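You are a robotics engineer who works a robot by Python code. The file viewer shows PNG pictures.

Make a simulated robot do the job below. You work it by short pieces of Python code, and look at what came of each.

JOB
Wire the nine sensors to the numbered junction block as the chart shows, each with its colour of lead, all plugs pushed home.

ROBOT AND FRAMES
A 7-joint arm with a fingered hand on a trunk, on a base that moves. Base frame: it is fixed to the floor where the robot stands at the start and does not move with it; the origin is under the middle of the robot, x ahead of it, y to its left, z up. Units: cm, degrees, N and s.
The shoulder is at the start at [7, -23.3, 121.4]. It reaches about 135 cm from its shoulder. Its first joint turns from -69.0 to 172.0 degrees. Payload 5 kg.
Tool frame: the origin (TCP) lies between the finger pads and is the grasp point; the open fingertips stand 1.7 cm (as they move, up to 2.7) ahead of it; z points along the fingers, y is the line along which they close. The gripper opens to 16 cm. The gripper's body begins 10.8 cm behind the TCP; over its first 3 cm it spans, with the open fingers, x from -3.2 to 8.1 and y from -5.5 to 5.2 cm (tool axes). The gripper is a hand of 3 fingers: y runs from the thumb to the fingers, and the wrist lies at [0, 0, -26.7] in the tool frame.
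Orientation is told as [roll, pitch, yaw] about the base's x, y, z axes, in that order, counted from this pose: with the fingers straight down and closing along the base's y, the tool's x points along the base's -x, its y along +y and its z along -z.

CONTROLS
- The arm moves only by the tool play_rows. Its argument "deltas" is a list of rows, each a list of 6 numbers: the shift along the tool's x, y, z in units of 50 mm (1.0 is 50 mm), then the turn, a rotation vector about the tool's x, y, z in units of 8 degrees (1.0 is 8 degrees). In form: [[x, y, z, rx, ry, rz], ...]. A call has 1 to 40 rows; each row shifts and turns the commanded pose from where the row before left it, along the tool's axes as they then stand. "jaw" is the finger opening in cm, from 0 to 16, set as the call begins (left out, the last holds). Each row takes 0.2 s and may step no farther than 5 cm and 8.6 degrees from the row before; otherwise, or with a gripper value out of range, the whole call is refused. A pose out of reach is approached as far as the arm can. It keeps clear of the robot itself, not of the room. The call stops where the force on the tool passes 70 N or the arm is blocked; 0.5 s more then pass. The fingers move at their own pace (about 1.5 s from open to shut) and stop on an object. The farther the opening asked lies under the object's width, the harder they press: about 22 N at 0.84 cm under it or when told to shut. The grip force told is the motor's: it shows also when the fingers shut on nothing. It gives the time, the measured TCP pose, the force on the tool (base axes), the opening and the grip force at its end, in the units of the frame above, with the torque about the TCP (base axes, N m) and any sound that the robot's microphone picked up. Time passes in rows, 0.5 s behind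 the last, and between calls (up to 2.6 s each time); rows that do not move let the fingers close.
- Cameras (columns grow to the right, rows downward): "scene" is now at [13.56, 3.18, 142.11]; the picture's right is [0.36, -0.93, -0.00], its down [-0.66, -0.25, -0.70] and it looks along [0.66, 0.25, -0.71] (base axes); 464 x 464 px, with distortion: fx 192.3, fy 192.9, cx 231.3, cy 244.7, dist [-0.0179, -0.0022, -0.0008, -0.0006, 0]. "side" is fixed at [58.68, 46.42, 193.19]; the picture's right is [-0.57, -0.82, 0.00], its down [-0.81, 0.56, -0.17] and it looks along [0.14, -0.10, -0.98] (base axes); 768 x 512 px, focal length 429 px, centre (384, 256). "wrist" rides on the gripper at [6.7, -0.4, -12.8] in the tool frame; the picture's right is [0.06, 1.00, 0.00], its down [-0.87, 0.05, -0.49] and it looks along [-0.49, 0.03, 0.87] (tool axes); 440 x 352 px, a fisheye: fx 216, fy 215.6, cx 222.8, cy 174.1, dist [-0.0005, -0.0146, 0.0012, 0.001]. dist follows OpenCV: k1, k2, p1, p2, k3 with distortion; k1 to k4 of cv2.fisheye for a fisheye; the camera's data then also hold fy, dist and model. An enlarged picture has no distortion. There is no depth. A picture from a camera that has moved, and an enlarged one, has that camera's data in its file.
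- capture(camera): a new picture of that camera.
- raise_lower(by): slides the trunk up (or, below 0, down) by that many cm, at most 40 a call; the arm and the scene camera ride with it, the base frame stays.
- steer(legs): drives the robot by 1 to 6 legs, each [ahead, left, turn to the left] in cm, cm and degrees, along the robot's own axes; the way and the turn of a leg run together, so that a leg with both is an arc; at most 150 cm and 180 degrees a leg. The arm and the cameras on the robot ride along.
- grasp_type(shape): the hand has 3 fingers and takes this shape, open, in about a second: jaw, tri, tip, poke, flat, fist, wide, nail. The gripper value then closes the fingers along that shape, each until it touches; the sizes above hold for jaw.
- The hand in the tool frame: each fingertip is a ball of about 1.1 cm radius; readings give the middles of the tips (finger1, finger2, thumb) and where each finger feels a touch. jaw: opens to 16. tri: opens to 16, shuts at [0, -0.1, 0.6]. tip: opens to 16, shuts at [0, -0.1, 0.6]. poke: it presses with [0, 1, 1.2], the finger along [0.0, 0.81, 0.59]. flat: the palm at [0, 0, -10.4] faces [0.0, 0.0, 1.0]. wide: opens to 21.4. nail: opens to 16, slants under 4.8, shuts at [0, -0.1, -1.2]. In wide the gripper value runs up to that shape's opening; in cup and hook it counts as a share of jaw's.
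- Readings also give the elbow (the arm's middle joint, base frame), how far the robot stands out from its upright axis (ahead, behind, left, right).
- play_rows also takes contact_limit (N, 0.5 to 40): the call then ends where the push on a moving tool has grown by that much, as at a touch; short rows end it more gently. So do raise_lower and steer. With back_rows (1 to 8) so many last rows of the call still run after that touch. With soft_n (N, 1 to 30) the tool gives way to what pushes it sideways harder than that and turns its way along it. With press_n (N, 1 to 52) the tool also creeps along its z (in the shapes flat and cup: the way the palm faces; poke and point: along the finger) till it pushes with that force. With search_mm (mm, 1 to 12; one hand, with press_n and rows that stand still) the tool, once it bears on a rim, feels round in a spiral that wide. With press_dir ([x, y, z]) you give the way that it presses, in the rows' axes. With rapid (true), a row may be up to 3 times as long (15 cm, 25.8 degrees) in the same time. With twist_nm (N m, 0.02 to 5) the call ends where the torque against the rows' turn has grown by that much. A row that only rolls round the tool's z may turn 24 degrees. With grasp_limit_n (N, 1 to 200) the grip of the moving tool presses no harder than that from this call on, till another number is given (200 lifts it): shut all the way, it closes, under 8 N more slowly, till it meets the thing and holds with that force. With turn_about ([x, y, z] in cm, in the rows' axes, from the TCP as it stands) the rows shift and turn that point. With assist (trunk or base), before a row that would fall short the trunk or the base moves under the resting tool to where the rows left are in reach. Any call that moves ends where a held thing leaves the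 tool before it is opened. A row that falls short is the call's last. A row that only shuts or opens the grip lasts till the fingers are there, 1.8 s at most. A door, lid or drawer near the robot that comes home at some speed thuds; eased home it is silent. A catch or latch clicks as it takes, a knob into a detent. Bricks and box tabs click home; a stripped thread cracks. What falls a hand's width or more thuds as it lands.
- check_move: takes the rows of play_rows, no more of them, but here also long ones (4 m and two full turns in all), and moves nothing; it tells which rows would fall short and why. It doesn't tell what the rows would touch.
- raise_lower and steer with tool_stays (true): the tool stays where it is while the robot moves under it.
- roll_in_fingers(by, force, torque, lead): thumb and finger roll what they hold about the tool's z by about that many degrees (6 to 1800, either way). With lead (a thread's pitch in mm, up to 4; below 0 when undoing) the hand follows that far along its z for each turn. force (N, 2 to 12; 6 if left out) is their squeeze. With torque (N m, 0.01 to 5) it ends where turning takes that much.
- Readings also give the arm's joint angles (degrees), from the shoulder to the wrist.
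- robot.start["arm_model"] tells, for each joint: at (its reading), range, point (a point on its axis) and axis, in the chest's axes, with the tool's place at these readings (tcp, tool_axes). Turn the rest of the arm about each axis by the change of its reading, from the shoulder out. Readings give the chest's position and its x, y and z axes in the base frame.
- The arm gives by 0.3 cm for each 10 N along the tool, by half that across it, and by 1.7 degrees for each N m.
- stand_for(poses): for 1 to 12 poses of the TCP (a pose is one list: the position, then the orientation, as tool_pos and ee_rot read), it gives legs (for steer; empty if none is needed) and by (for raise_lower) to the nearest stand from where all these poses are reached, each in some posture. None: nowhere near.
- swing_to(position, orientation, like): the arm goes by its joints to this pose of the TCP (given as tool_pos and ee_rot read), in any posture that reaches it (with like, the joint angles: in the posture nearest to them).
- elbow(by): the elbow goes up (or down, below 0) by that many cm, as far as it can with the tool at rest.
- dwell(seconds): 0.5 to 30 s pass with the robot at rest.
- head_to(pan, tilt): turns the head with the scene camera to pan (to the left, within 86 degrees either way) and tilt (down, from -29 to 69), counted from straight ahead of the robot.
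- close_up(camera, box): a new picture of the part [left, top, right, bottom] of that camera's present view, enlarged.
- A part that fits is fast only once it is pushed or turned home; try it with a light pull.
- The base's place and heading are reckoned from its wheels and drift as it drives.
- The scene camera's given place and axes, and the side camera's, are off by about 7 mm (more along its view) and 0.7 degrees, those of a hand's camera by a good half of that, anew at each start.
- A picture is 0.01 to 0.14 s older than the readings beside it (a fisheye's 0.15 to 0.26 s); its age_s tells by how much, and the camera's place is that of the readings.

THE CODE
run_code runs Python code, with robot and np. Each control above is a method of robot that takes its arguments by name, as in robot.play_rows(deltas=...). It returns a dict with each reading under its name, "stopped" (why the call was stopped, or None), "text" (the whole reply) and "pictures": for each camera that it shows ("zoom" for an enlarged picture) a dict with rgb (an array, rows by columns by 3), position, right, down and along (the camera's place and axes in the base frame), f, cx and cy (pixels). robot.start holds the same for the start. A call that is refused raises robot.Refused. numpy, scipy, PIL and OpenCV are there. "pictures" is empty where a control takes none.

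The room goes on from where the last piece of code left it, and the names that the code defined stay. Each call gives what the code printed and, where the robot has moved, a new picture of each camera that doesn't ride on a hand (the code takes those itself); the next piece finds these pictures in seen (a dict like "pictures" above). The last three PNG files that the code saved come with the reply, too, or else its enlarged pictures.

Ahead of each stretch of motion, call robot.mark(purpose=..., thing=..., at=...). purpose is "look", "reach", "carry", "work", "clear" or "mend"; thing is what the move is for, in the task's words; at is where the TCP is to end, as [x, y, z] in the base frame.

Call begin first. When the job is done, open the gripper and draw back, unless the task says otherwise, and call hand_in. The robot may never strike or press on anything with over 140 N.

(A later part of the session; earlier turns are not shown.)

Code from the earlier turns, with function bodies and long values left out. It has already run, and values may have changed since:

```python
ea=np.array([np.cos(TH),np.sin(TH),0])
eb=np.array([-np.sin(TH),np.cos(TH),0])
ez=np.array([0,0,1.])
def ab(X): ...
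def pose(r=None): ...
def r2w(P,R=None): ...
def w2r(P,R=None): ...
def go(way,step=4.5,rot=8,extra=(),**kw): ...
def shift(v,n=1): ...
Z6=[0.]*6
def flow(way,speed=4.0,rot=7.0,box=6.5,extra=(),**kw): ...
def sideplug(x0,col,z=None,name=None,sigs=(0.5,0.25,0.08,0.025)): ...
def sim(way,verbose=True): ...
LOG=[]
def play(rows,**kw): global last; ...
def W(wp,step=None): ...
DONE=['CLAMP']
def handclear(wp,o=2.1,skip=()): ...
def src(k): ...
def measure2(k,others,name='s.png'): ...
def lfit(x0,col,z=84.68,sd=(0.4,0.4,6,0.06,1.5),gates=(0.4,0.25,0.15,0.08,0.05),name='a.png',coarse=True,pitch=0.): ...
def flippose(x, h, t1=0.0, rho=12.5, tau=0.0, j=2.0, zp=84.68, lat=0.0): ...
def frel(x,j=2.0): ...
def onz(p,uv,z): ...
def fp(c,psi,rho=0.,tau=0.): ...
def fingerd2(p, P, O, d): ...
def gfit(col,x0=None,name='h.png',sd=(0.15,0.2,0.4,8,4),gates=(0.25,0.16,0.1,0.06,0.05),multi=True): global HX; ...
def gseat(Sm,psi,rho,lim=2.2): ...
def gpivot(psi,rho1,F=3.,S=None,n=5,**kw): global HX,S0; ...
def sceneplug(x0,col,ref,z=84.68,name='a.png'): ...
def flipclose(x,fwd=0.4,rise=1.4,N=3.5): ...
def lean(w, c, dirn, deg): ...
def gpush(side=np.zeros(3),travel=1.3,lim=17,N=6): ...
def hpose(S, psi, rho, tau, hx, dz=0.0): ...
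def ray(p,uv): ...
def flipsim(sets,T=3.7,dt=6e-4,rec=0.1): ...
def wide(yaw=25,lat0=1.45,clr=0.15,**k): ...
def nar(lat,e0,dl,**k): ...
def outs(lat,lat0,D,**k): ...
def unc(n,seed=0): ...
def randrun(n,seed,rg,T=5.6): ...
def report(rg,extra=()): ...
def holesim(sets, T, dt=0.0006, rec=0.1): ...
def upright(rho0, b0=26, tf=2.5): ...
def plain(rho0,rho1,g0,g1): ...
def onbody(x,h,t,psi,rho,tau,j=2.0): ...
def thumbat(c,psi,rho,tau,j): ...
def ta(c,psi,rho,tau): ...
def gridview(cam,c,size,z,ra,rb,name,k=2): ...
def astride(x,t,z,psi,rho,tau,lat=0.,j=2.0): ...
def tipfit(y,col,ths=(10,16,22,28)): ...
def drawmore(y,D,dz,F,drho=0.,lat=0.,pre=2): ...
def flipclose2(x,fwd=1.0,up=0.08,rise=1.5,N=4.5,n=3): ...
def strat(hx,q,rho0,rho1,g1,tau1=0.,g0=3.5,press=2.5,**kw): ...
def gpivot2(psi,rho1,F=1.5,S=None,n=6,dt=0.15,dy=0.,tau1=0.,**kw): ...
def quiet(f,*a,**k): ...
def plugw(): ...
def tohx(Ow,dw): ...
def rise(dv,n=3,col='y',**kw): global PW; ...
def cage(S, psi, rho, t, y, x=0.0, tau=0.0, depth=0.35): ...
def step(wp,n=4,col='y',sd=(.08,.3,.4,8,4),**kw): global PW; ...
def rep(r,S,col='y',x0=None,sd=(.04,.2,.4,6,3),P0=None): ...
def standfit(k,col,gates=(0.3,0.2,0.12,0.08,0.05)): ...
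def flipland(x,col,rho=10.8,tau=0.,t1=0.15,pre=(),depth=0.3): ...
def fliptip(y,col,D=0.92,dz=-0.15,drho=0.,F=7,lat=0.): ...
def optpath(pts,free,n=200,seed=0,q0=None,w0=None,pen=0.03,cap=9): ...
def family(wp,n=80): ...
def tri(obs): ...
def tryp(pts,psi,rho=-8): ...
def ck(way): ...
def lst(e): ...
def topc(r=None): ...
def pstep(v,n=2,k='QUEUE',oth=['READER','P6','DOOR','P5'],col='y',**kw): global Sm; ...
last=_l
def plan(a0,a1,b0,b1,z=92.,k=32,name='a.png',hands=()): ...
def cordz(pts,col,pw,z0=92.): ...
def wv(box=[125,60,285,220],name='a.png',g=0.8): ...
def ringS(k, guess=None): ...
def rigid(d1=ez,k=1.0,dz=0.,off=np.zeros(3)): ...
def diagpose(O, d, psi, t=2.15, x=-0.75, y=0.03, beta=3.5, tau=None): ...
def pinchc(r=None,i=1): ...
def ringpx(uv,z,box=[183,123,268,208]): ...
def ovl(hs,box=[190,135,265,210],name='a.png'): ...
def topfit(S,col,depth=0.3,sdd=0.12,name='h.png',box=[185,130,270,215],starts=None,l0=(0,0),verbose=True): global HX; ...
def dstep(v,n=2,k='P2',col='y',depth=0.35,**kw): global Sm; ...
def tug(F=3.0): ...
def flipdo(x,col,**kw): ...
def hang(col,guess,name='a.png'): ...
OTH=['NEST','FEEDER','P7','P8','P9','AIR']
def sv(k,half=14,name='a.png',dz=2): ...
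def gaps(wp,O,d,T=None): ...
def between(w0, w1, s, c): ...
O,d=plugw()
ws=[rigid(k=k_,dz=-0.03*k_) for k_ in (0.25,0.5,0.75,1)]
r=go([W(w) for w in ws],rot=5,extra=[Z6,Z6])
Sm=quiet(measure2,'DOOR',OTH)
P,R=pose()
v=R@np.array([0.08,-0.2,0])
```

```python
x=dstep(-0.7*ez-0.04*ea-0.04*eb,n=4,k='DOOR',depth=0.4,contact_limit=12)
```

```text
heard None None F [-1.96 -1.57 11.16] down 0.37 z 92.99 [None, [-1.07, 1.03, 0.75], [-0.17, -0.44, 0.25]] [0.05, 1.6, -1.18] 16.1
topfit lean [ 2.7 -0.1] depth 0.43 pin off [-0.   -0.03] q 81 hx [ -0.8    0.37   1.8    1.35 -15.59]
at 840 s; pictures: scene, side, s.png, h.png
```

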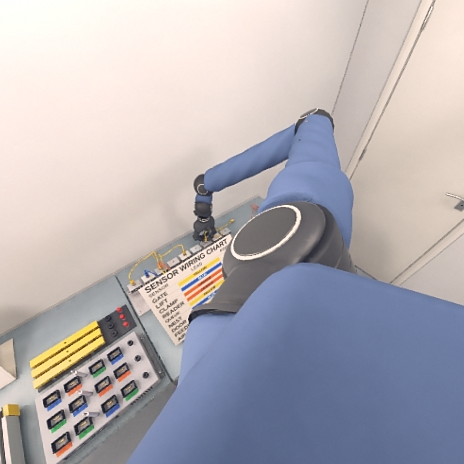

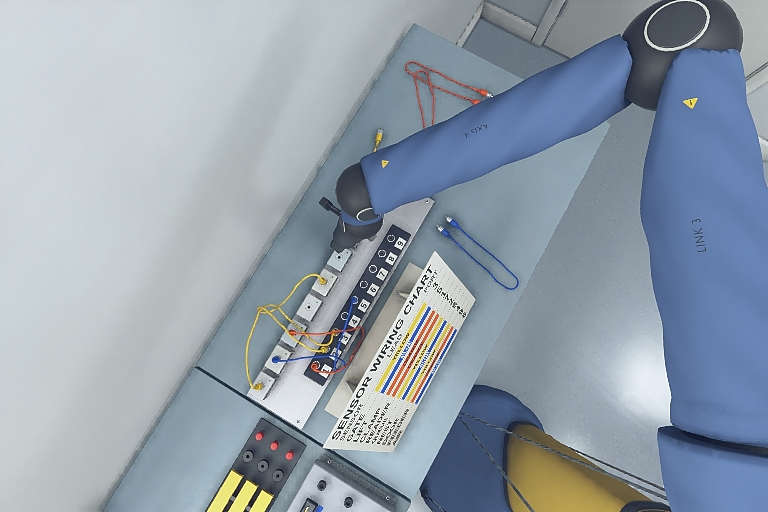

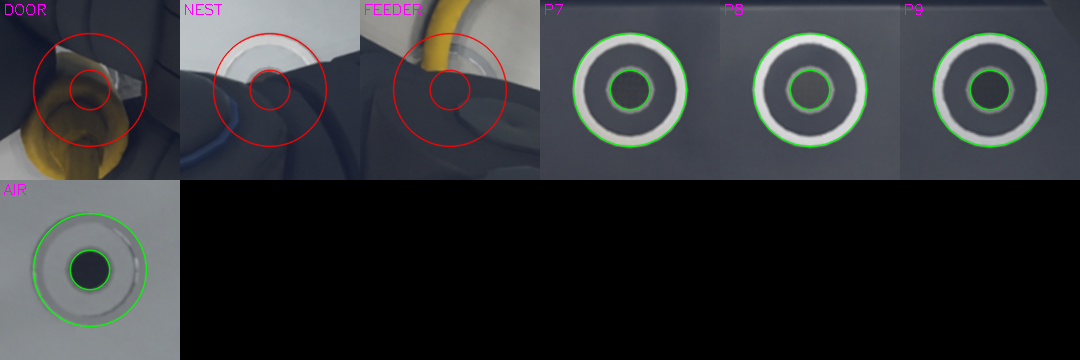

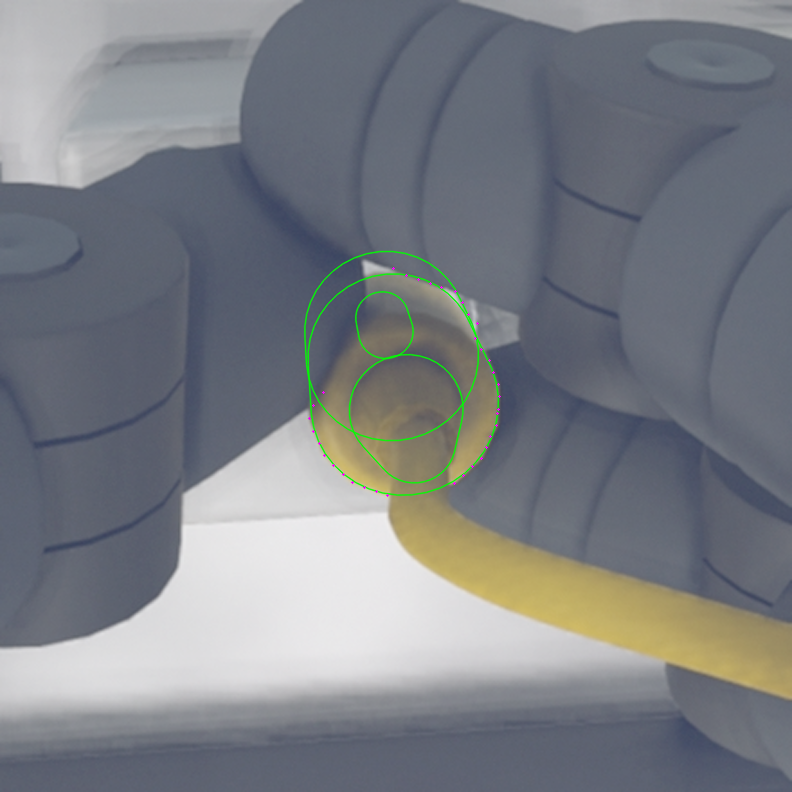

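```python
x=dstep(-0.5*ez-0.11*ea-0.04*eb,n=3,k='DOOR',depth=0.7,contact_limit=8);print(handclear(r2w(*pose()),0.5))
```

```text
heard snap None F [-1.47  0.25 13.1 ] down 0.36 z 92.63 [None, [-1.12, 0.96, 0.75], [-0.22, -0.36, 0.26]] [0.05, 1.6, -1.18] 16.3
topfit lean [1.2 0.2] depth 0.77 pin off [-0.   -0.04] q 82 hx [ -0.79   0.36   1.7    1.28 -13.96]
sens 0.8 block 6.2 wall 14.3 table 6.8 plug 6.2 QUEUE
at 845 s; pictures: scene, side, s.png, h.png
```

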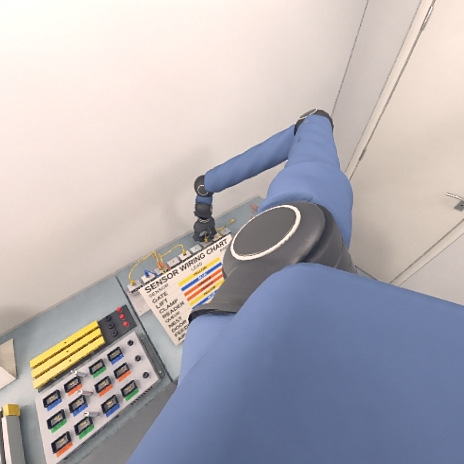

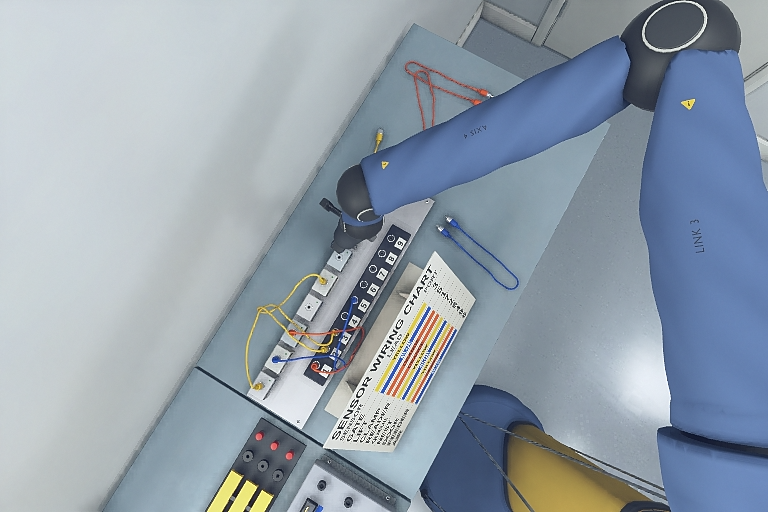

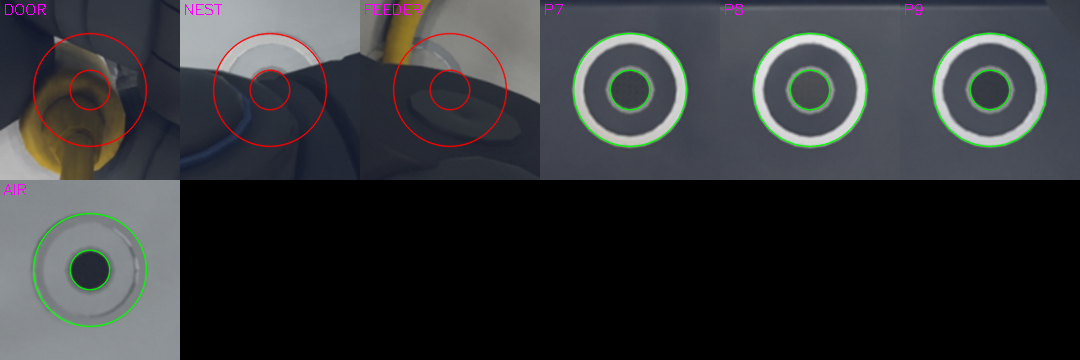

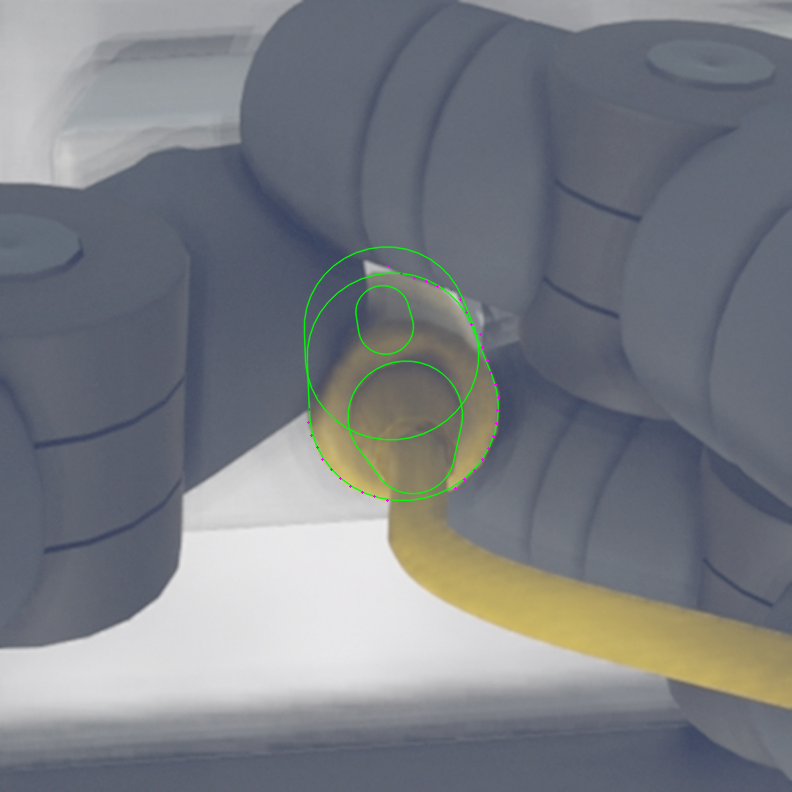

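```python
robot.mark(purpose='work',thing='light pull on the yellow plug in DOOR',at=[82.8,38.7,93.1])
x=dstep(0.85*ez,n=3,k='DOOR',depth=0.85)
```

```text
heard None None F [ 0.12  0.28 -4.57] down -0.21 z 92.84 [None, [-1.04, 0.89, 0.67], [-0.21, -0.45, 0.31]] [-0.14, 1.6, -1.2] 16.2
topfit lean [ 1.4 -0.9] depth 0.71 pin off [-0.06 -0.  ] q 75 hx [ -0.78   0.34   1.88   2.19 -14.63]
at 846 s; pictures: scene, side, s.png, h.png
```

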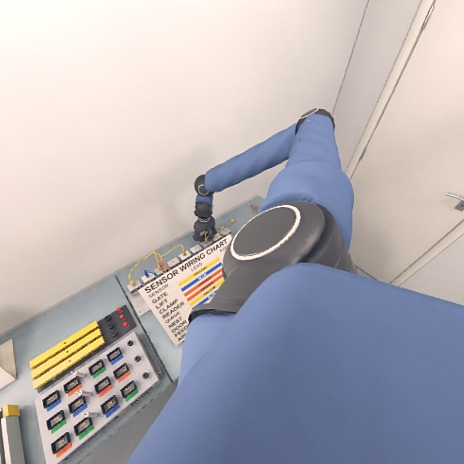

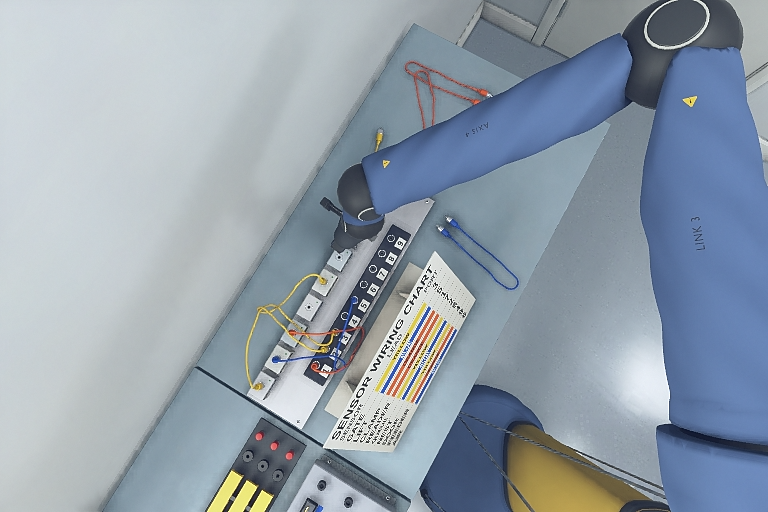

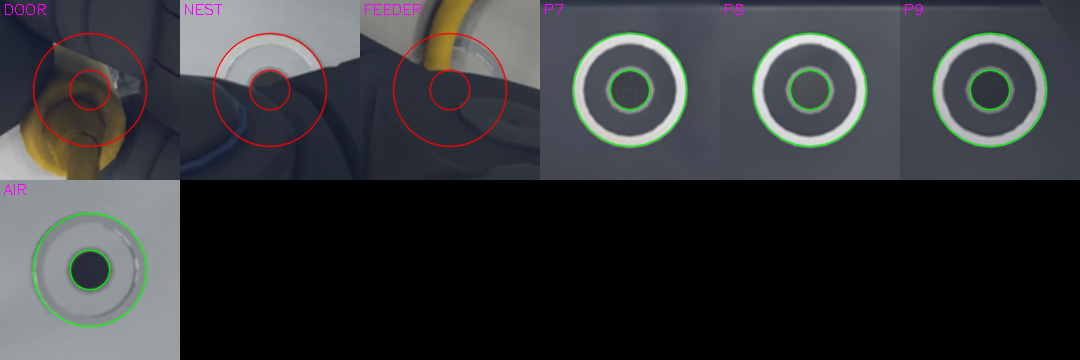

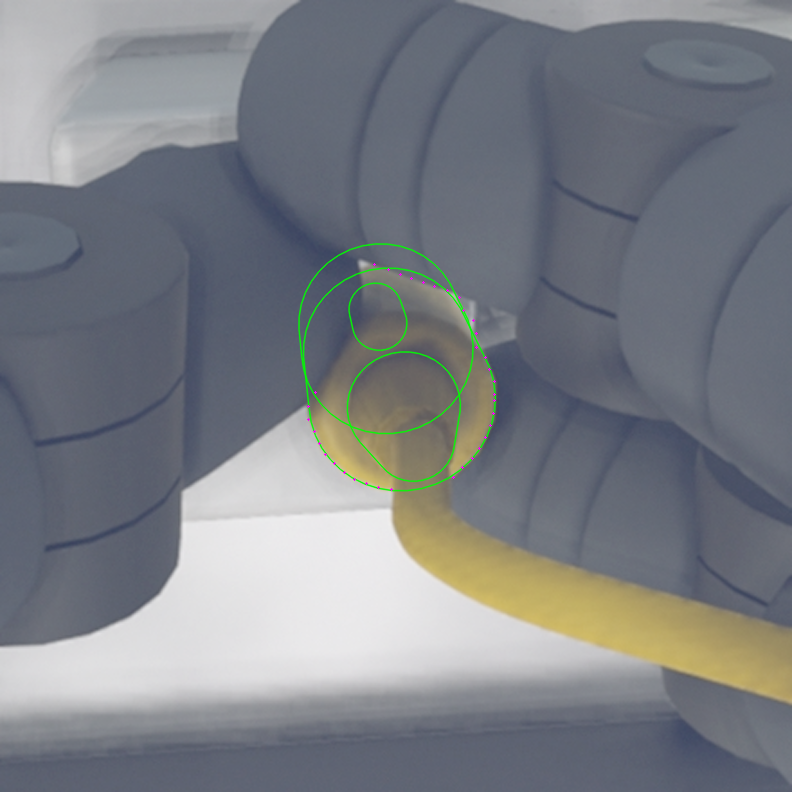

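```python
DONE.append('DOOR')
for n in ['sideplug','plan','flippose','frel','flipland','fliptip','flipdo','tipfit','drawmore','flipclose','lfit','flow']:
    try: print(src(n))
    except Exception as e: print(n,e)
```

```text
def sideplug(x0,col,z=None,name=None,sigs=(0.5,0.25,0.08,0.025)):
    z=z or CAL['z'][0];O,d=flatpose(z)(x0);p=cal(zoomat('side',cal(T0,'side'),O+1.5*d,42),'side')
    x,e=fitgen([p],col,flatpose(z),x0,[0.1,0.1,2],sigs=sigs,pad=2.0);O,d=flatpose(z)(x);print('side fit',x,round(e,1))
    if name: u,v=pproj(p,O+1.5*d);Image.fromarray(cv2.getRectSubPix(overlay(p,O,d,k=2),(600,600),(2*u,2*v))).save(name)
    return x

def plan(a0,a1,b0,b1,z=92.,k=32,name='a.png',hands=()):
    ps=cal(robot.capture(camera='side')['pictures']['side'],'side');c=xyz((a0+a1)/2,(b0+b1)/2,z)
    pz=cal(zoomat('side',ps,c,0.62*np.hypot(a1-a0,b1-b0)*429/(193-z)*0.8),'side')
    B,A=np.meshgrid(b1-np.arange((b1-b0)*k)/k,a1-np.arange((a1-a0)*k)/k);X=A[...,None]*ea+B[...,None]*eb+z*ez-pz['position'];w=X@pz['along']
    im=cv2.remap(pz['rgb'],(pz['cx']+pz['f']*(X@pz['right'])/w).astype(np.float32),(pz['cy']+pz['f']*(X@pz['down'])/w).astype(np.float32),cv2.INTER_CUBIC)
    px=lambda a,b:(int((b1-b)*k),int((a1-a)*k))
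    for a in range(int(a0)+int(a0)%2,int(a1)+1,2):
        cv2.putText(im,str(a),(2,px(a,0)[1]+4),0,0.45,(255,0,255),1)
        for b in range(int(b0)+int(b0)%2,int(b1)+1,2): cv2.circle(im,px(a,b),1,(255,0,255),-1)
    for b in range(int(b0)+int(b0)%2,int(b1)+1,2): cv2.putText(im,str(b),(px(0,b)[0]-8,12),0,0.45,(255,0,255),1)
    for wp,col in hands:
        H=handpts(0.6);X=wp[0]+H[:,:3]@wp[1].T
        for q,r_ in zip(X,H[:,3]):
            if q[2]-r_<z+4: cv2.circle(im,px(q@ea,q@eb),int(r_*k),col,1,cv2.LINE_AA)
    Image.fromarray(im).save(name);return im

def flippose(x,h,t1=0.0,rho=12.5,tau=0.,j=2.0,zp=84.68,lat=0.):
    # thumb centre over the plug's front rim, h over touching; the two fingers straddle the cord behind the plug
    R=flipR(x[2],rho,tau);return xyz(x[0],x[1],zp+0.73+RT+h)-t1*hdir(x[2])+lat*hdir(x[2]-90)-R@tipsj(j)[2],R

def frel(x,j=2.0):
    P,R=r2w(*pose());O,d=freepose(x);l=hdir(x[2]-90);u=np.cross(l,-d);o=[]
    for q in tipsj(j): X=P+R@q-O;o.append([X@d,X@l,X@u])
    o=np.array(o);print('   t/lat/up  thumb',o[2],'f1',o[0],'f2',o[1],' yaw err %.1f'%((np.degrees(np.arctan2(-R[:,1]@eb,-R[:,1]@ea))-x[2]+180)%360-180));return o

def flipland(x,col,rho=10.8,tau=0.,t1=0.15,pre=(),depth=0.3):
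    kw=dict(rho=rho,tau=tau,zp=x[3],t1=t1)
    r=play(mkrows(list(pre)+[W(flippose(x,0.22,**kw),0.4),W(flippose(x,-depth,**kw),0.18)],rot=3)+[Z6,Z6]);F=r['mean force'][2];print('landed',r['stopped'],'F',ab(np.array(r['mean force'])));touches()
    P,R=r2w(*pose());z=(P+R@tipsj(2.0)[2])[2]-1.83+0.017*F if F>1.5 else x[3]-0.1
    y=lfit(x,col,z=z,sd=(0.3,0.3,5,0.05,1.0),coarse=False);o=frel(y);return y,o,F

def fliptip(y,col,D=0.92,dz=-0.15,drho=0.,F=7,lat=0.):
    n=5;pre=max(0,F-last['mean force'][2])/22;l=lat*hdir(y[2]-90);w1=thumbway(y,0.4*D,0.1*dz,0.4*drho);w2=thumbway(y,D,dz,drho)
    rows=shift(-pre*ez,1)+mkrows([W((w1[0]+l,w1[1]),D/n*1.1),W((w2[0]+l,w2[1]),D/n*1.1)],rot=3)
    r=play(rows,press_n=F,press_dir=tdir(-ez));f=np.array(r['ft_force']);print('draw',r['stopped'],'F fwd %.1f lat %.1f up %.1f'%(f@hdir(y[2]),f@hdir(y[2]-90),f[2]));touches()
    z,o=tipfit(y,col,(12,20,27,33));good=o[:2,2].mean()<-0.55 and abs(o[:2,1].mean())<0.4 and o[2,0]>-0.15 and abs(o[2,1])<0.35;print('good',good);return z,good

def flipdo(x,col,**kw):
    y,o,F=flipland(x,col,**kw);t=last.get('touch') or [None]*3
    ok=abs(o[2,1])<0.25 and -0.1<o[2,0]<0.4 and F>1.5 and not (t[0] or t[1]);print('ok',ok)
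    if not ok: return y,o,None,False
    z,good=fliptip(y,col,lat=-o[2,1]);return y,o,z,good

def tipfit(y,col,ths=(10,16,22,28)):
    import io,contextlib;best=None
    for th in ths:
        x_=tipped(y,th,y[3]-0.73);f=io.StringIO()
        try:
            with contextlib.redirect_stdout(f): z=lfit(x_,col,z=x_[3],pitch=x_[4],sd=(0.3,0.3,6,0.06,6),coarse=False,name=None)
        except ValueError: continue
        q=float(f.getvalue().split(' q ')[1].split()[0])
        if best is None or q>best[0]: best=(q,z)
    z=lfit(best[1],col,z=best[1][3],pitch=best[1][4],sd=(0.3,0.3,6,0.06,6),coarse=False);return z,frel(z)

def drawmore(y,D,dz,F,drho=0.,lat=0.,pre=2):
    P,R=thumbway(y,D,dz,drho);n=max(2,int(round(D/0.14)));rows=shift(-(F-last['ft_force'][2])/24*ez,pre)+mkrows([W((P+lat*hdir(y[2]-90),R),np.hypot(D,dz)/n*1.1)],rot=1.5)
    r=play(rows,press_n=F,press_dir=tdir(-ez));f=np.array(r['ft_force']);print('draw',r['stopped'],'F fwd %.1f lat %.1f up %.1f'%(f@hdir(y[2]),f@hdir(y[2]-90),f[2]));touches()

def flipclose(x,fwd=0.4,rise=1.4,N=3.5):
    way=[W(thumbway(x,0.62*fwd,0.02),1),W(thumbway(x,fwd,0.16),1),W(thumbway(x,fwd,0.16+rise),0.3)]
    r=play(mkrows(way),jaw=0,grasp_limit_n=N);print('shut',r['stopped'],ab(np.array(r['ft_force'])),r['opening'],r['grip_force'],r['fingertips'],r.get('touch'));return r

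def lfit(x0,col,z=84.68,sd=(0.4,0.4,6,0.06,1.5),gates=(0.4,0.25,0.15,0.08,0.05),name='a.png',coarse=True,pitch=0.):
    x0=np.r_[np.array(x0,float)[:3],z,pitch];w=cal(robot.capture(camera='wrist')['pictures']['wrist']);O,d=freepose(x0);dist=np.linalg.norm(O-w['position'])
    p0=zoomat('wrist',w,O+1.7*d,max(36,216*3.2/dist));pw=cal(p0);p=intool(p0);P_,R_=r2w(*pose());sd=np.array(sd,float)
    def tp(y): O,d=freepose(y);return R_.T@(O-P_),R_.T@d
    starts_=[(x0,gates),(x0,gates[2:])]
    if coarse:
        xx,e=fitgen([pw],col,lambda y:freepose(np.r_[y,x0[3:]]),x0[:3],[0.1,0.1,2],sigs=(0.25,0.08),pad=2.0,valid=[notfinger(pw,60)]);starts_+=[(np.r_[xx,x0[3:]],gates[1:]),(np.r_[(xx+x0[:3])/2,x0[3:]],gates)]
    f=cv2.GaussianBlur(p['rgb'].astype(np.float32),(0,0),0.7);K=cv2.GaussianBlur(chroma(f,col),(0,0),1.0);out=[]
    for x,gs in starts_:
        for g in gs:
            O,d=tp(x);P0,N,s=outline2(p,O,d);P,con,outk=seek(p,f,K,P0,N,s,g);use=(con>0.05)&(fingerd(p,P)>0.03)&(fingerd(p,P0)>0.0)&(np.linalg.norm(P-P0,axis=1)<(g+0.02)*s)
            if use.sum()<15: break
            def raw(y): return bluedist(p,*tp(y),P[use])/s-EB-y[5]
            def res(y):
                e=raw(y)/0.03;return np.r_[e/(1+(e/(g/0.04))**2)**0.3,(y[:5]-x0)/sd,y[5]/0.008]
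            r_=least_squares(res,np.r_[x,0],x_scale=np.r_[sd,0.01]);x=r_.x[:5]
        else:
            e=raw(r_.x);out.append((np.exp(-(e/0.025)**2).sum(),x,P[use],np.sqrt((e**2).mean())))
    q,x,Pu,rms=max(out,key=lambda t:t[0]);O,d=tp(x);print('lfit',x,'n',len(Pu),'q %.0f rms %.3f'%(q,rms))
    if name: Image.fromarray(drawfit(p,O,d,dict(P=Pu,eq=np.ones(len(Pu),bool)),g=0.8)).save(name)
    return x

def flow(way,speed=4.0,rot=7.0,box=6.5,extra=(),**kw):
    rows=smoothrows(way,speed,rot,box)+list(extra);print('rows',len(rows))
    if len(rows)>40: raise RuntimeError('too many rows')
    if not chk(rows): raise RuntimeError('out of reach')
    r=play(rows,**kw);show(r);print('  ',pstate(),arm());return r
at 846 s; pictures: none, as the robot has not moved
```

```python
x2=sideplug(np.array([101,-28.5,-78.]),'y',name='b.png');im=plan(76,110,-40,10,z=85,k=20)
```

```text
side fit [100.54 -27.55 -71.16] 1.4
at 849 s; pictures: b.png, a.png
```

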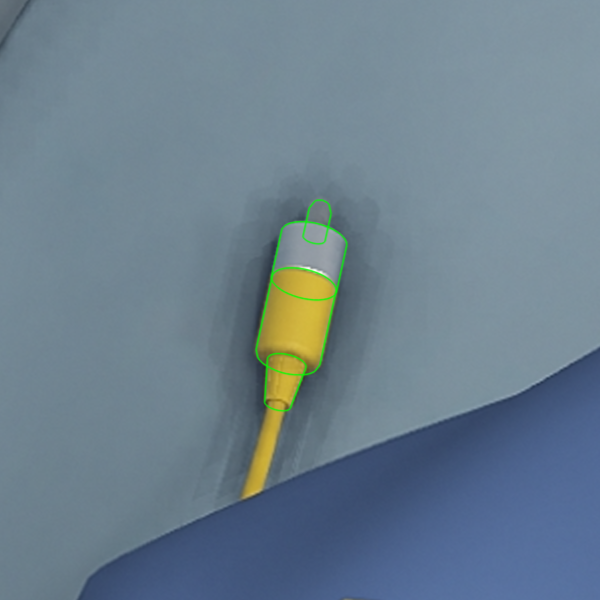

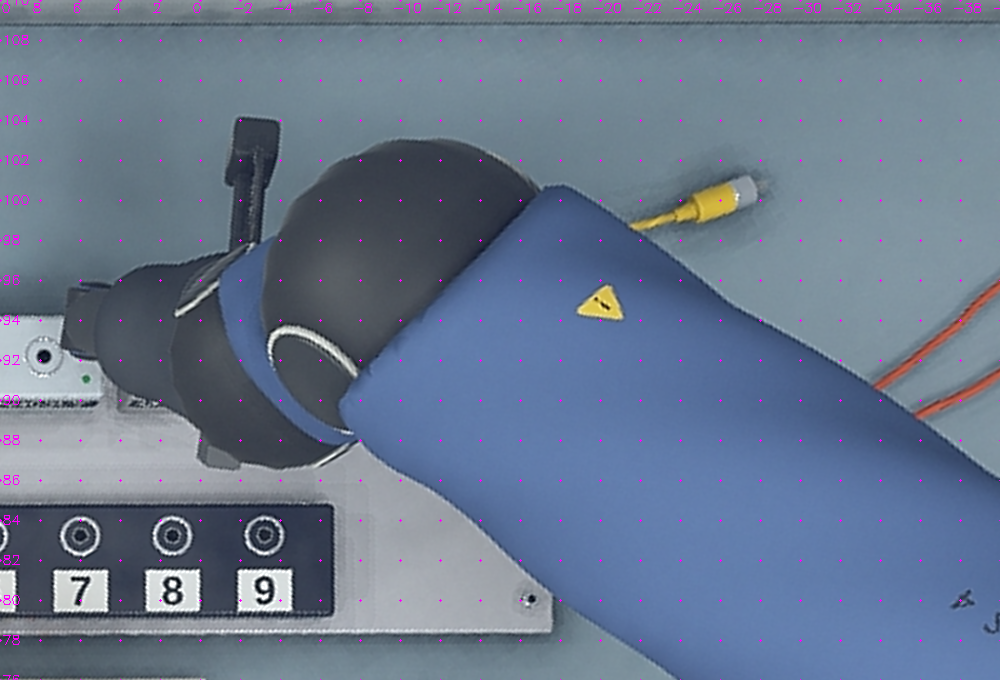

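```python
def letgo(up=5.0,dz=-0.15,jaw=2.0):
    P,R=pose();v=R@np.array([-0.25,0.3,0]);v[2]=dz
    r=play(shift(v,1)+[Z6]+shift(1.0*ez,1)+shift((up-1)*ez,2),jaw=jaw);print('let go',r['stopped'],ab(np.array(r['ft_force'])),r.get('touch'),r.get('heard'));return r
P,R=r2w(*pose())
way=[(P+5*ez,R),(P+10*ez+1*ea,R),fp((96,-10,104),15,5,0),fp((99.5,-24,96),-60,10,0),flippose(x2,3.5,rho=11),flippose(x2,1.0,rho=11)]
print(sim(way));[print(handclear(w,2.0)) for w in way[2:]]
```

```text
[92.  1. 98.] [  55.   94.  -80.  113.  -58.  -19. -130.] m 26 chart 10.5 wall 17.3
    [ 93.   1. 103.] [  58.   95.  -77.  114.  -64.  -17. -128.] m 20 chart 12.1 wall 16.3
    [ 96. -10. 105.] [ 60.  97. -77.  97. -68.  -0. -76.] m 16 chart 13.8 wall 11.2
    [100. -24.  97.] [ 58.  93. -84.  81. -62.  -5. -13.] m 17 chart 21.0 wall 7.8
    [100. -25.  90.] [ 55.  88. -87.  75. -58.  -4.  -2.] m 24 chart 26.9 wall 7.2
    [100. -25.  88.] [ 53.  87. -88.  73. -55.  -4.  -2.] m 29 chart 25.6 wall 7.2
(15.628922250097581, 10.524487672734951, 7.2220684530125965, 0.0030155595831987607)
sens 12.9 block 18.2 wall 8.2 table 18.9 plug 12.3 DOOR
sens 8.3 block 19.8 wall 7.7 table 10.8 plug 19.0 DOOR
sens 4.9 block 17.8 wall 8.2 table 4.2 plug 19.5 DOOR
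sens 3.9 block 17.1 wall 8.2 table 1.7 plug 19.5 DOOR
at 849 s; pictures: none, as the robot has not moved
```

```python
robot.mark(purpose='clear',thing='yellow plug in DOOR',at=[float(v) for v in pose()[0]+5*ez])
letgo()
robot.mark(purpose='reach',thing="yellow lead's other plug",at=[float(v) for v in w2r(*way[-1])[0]])
r=flow([W(w) for w in way[1:-1]]+[W(way[-1],1.2)],extra=[Z6])
x=lfit(x2,'y',z=84.72,sd=(.5,.5,6,.25,.3));o=frel(x)
```

```text
let go None [-0.03 -0.54  0.3 ] None None
rows 34
t 857.8 stopped: None
  tool_pos [101.61, 17.95, 87.68] | ee_rot [-10.8, 0.0, 43.4] | ft_force [0.2, 0.5, -0.8] | torque [-0.02, -0.02, 0.01] | opening 2.03 | grip_force 0.1 | fingertips [[1.48, 1.99, 0.58], [-1.48, 2.04, 0.6], [-0.03, -2.19, 0.52]] | joint angles [47.4, 86.5, -82.4, 73.0, -55.0, -3.9, -2.3] | elbow [65.68, 5.29, 147.62]
  * joints allow a turn about the tool's z of [170.0, -170.0]
   pinch ab [100.67 -25.43  87.18] psi 173.4 tilt -4.7 roll -12.5 elbow ab [ 62. -22. 148.] chart 25.9 wall 7.3
lfit [100.22 -27.64 -74.59  84.71   0.02] n 156 q 150 rms 0.005
   t/lat/up  thumb [-0.07 -0.41  2.86] f1 [3.99 1.32 2.02] f2 [ 4.18 -1.68  1.99]  yaw err 3.1
at 858 s; pictures: scene, side, a.png
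```

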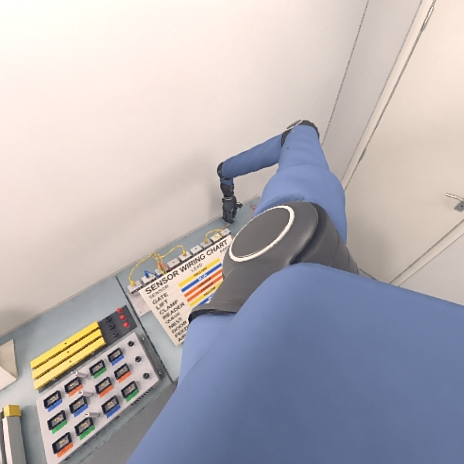

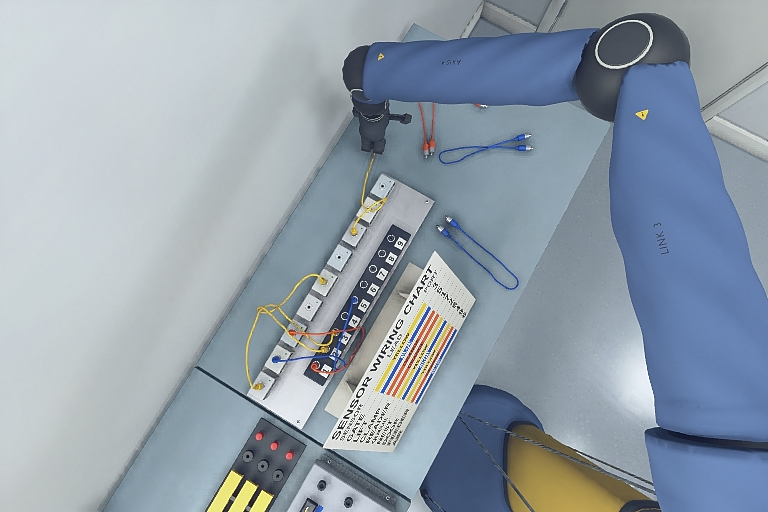

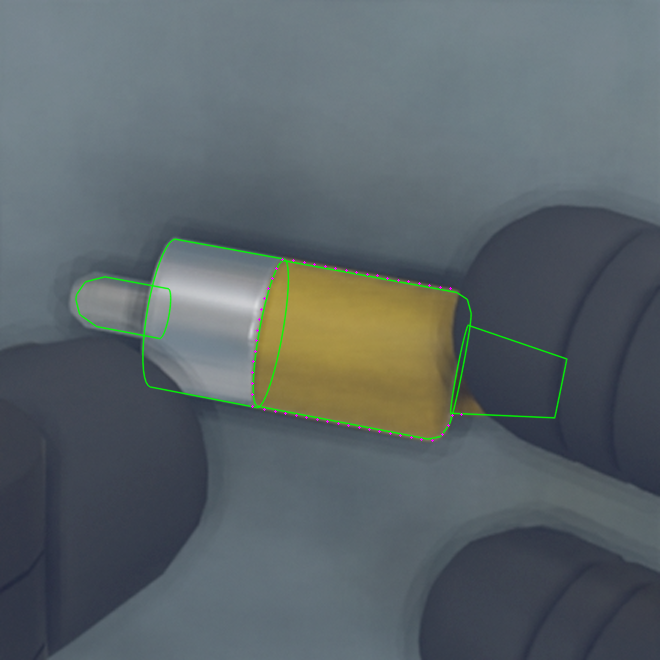

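```python
im=plan(78,106,-26,8,z=90,k=28,name='b.png')
robot.mark(purpose='reach',thing="yellow lead's other plug",at=[float(v) for v in w2r(*flippose(x,0,rho=10.8))[0]])
y,o,z,good=flipdo(x,'y')
```

```text
landed None F [ 0.12 -0.18  6.08]
   touch [None, None, array([100.14, -27.65,  85.39])] tips [array([ 97.59, -24.19,  85.59]), array([100.43, -23.35,  85.56]), array([100.11, -27.61,  86.53])]
lfit [100.31 -27.87 -74.21  84.71   0.48] n 172 q 147 rms 0.010
   t/lat/up  thumb [0.18 0.17 1.72] f1 [4.34 1.64 0.9 ] f2 [ 4.34 -1.36  0.87]  yaw err -0.3
ok True
draw None F fwd 0.6 lat 0.0 up 3.2
   touch [None, None, array([100.53, -28.34,  85.3 ])] tips [array([ 98.05, -24.96,  85.31]), array([100.89, -24.13,  85.27]), array([100.65, -28.82,  86.16])]
lfit [100.52 -27.9  -69.81  84.57 -33.08] n 186 q 160 rms 0.011
   t/lat/up  thumb [0.37 0.17 1.64] f1 [ 3.48  1.32 -1.39] f2 [ 3.27 -1.67 -1.3 ]  yaw err -4.7
good True
at 862 s; pictures: scene, side, b.png, a.png
```

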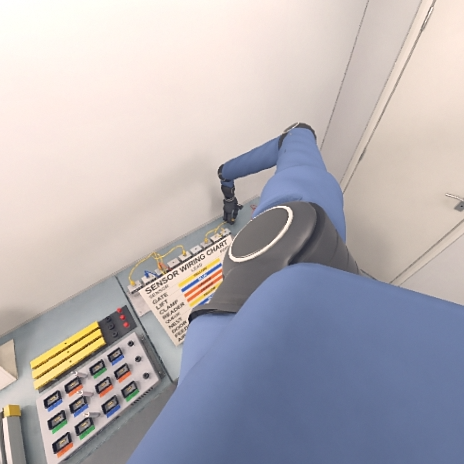

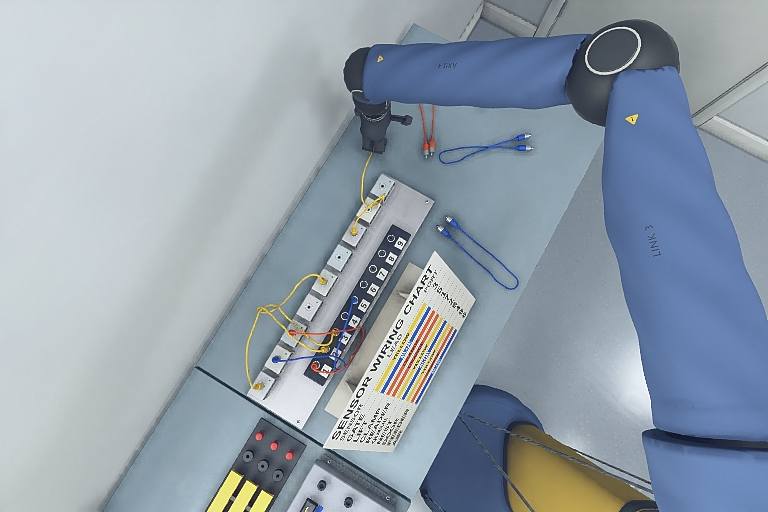

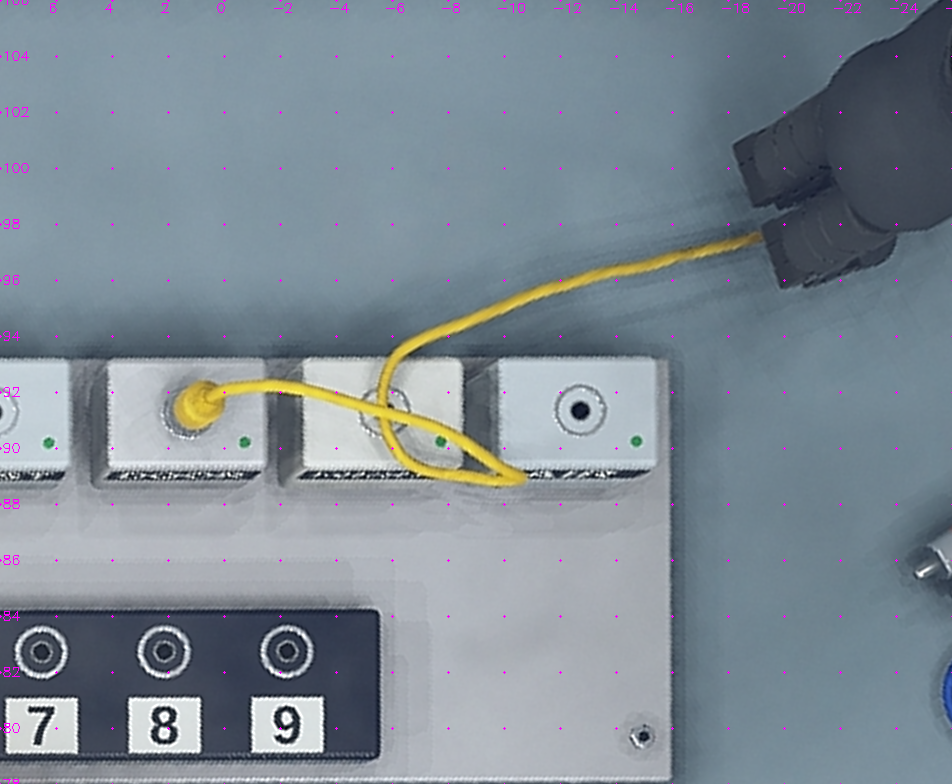

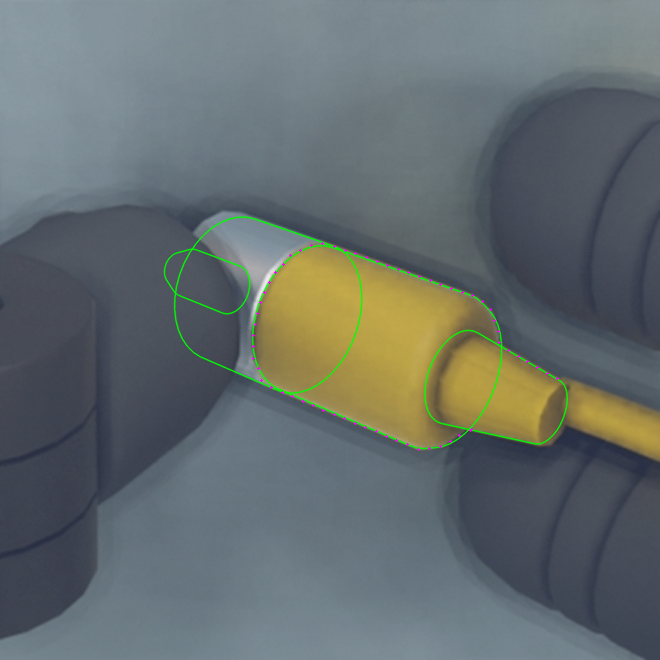

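```python
r=flipclose(z);hx=gfit('y',x0=[0,0.2,2.1,27,0],sd=(.15,.2,.5,10,5))
```

```text
shut None [0.4  0.15 0.5 ] 0.02 3.6 [[1.51, 0.61, 0.57], [-1.46, 0.75, 0.57], [0.03, -0.97, 0.51]] None
Traceback (most recent call last):
  File "code482", line 1, in <module>
    r=flipclose(z);hx=gfit('y',x0=[0,0.2,2.1,27,0],sd=(.15,.2,.5,10,5))
                      ~~~~^^^^^^^^^^^^^^^^^^^^^^^^^^^^^^^^^^^^^^^^^^^^^
  File "code246", line 29, in gfit
    q,x,Pu,rms,s_=max(out,key=lambda t:t[0]);HX=x;O,d=handpose(x)
                  ~~~^^^^^^^^^^^^^^^^^^^^^^^
ValueError: max() iterable argument is empty
at 864 s; pictures: scene, side, 2234_zoom.png
```

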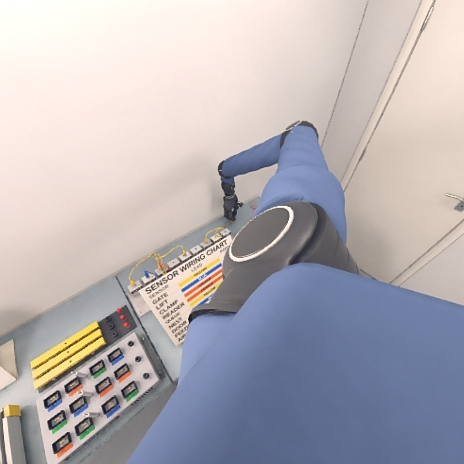

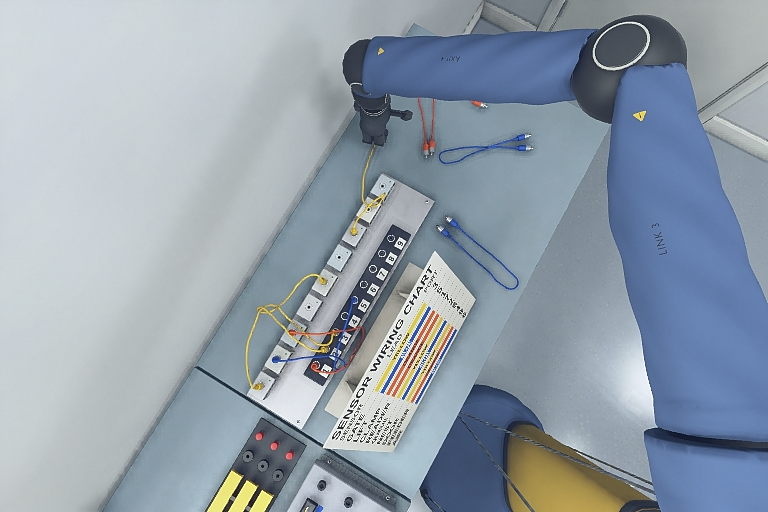

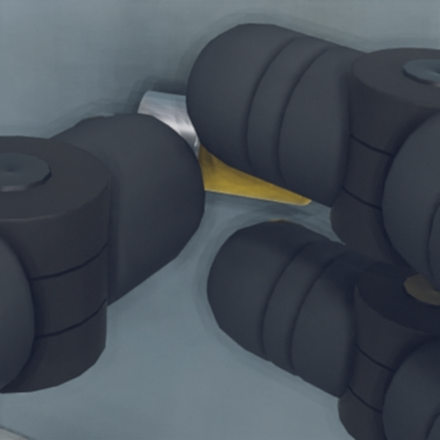

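```python
x0_=np.array([100.45,-27.9,-72.]);wp=flippose(x0_,0.9,rho=11)
robot.mark(purpose='mend',thing="yellow lead's other plug",at=[float(v) for v in w2r(*wp)[0]])
r=go([W(wp,0.6)],jaw=2.0,extra=[Z6,Z6]);x=lfit(x0_,'y',z=84.72,sd=(.5,.5,8,.25,.3));o=frel(x)
```

```text
t 864.7 stopped: None
  tool_pos [101.66, 17.6, 87.45] | ee_rot [-11.1, -0.1, 43.0] | ft_force [-0.3, 0.1, 0.4] | torque [0.01, -0.01, 0.0] | opening 1.86 | grip_force 0.0 | fingertips [[1.49, 1.97, 0.67], [-1.52, 2.05, 0.58], [0.03, -2.25, 0.49]] | joint angles [46.5, 86.5, -81.9, 73.0, -54.7, -4.1, -1.9] | elbow [65.7, 4.7, 147.32]
  * mean force [-0.74, 0.08, -0.33]
  * joints allow a turn about the tool's z of [170.0, -170.0]
   pinch ab [100.57 -25.77  86.95] psi 173.0 tilt -4.9 roll -12.8 elbow ab [ 62. -22. 147.] chart 25.7 wall 7.4
lfit [100.99 -28.22 -75.53  84.62   0.1 ] n 193 q 175 rms 0.009
   t/lat/up  thumb [0.39 0.39 2.73] f1 [4.43 2.15 1.88] f2 [ 4.64 -0.84  1.86]  yaw err 3.6
at 865 s; pictures: scene, side, a.png
```

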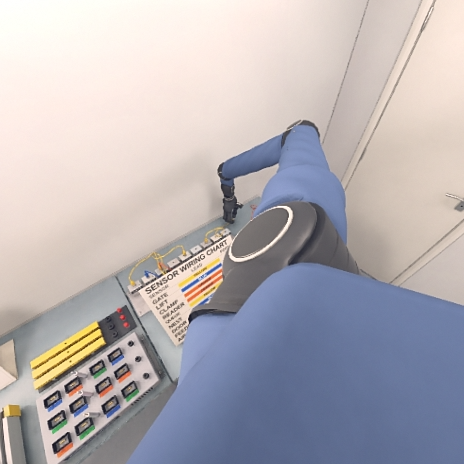

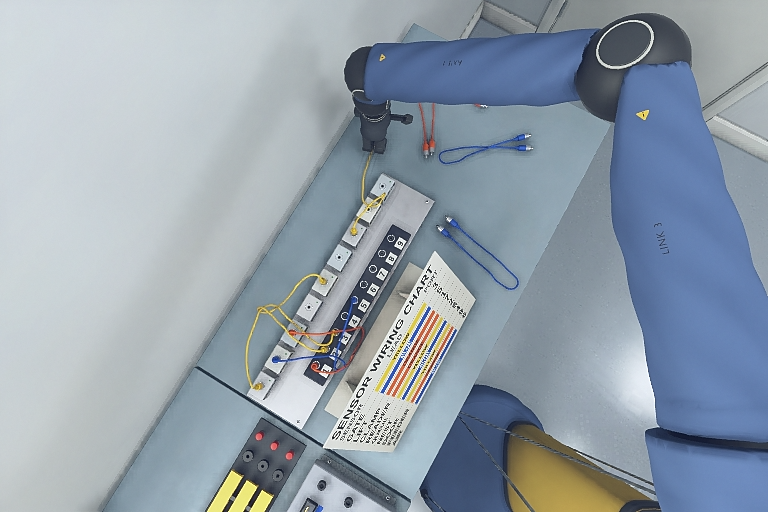

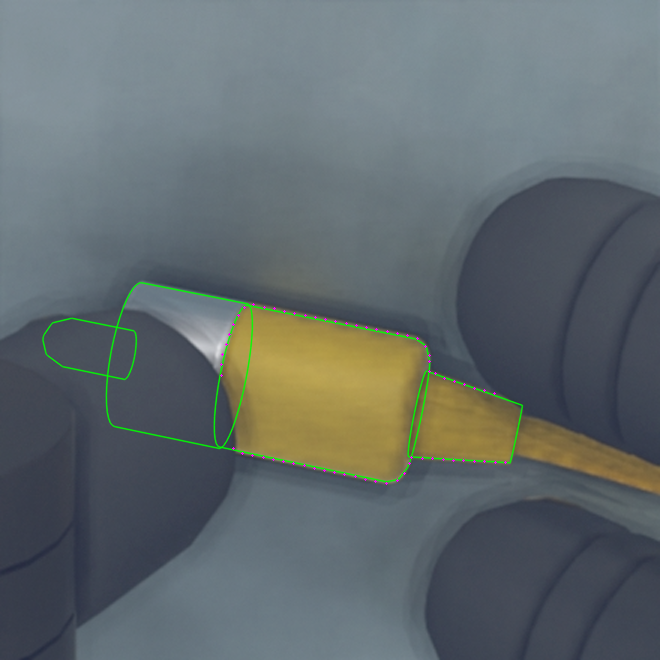

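```python
for i,l in enumerate(LOG[1:],1):
    p=LOG[i-1]
    if p.get('opening',0)>1.7 and l.get('opening',9)<0.9 and p['tool_pos'][2]<87.5 and l.get('grip_force',0)>1 and p.get('shape')=='tip':
        print('t %.0f'%l['time'],'Fz before',p['ft_force'][2],'z',p['tool_pos'][2],'tips',[t[1] for t in l['fingertips']],'held' if l.get('touch') else '-')
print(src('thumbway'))
x=lfit(x,'y',z=84.7,sd=(.5,.5,8,.04,.3),coarse=False)
y,o,z,good=flipdo(x,'y');print(last['ft_force'])
```

```text
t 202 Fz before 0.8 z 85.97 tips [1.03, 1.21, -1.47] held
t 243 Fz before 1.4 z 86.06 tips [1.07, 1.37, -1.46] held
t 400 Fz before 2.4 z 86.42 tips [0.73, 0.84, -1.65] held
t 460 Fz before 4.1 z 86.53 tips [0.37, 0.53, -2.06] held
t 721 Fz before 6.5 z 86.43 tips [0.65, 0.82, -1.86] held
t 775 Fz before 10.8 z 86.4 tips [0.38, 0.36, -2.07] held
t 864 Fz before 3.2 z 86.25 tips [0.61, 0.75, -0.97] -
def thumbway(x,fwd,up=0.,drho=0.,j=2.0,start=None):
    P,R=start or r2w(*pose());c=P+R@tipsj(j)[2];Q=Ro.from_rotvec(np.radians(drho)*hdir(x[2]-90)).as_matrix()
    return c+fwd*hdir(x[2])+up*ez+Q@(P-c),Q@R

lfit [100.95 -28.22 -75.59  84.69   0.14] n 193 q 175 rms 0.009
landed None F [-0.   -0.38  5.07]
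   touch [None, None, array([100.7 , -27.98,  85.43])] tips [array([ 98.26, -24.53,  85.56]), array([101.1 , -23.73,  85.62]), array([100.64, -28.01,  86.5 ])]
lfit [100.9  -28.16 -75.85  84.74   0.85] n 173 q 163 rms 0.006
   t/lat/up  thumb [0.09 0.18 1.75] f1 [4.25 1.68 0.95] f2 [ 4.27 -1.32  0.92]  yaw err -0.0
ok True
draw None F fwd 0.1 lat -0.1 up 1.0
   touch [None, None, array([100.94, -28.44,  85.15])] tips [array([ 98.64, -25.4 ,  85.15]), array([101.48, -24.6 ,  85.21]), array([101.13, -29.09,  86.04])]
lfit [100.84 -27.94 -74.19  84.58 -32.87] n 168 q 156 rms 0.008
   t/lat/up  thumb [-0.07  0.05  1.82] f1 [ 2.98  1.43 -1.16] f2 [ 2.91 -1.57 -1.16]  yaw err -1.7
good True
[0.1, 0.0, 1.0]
at 869 s; pictures: scene, side, a.png
```

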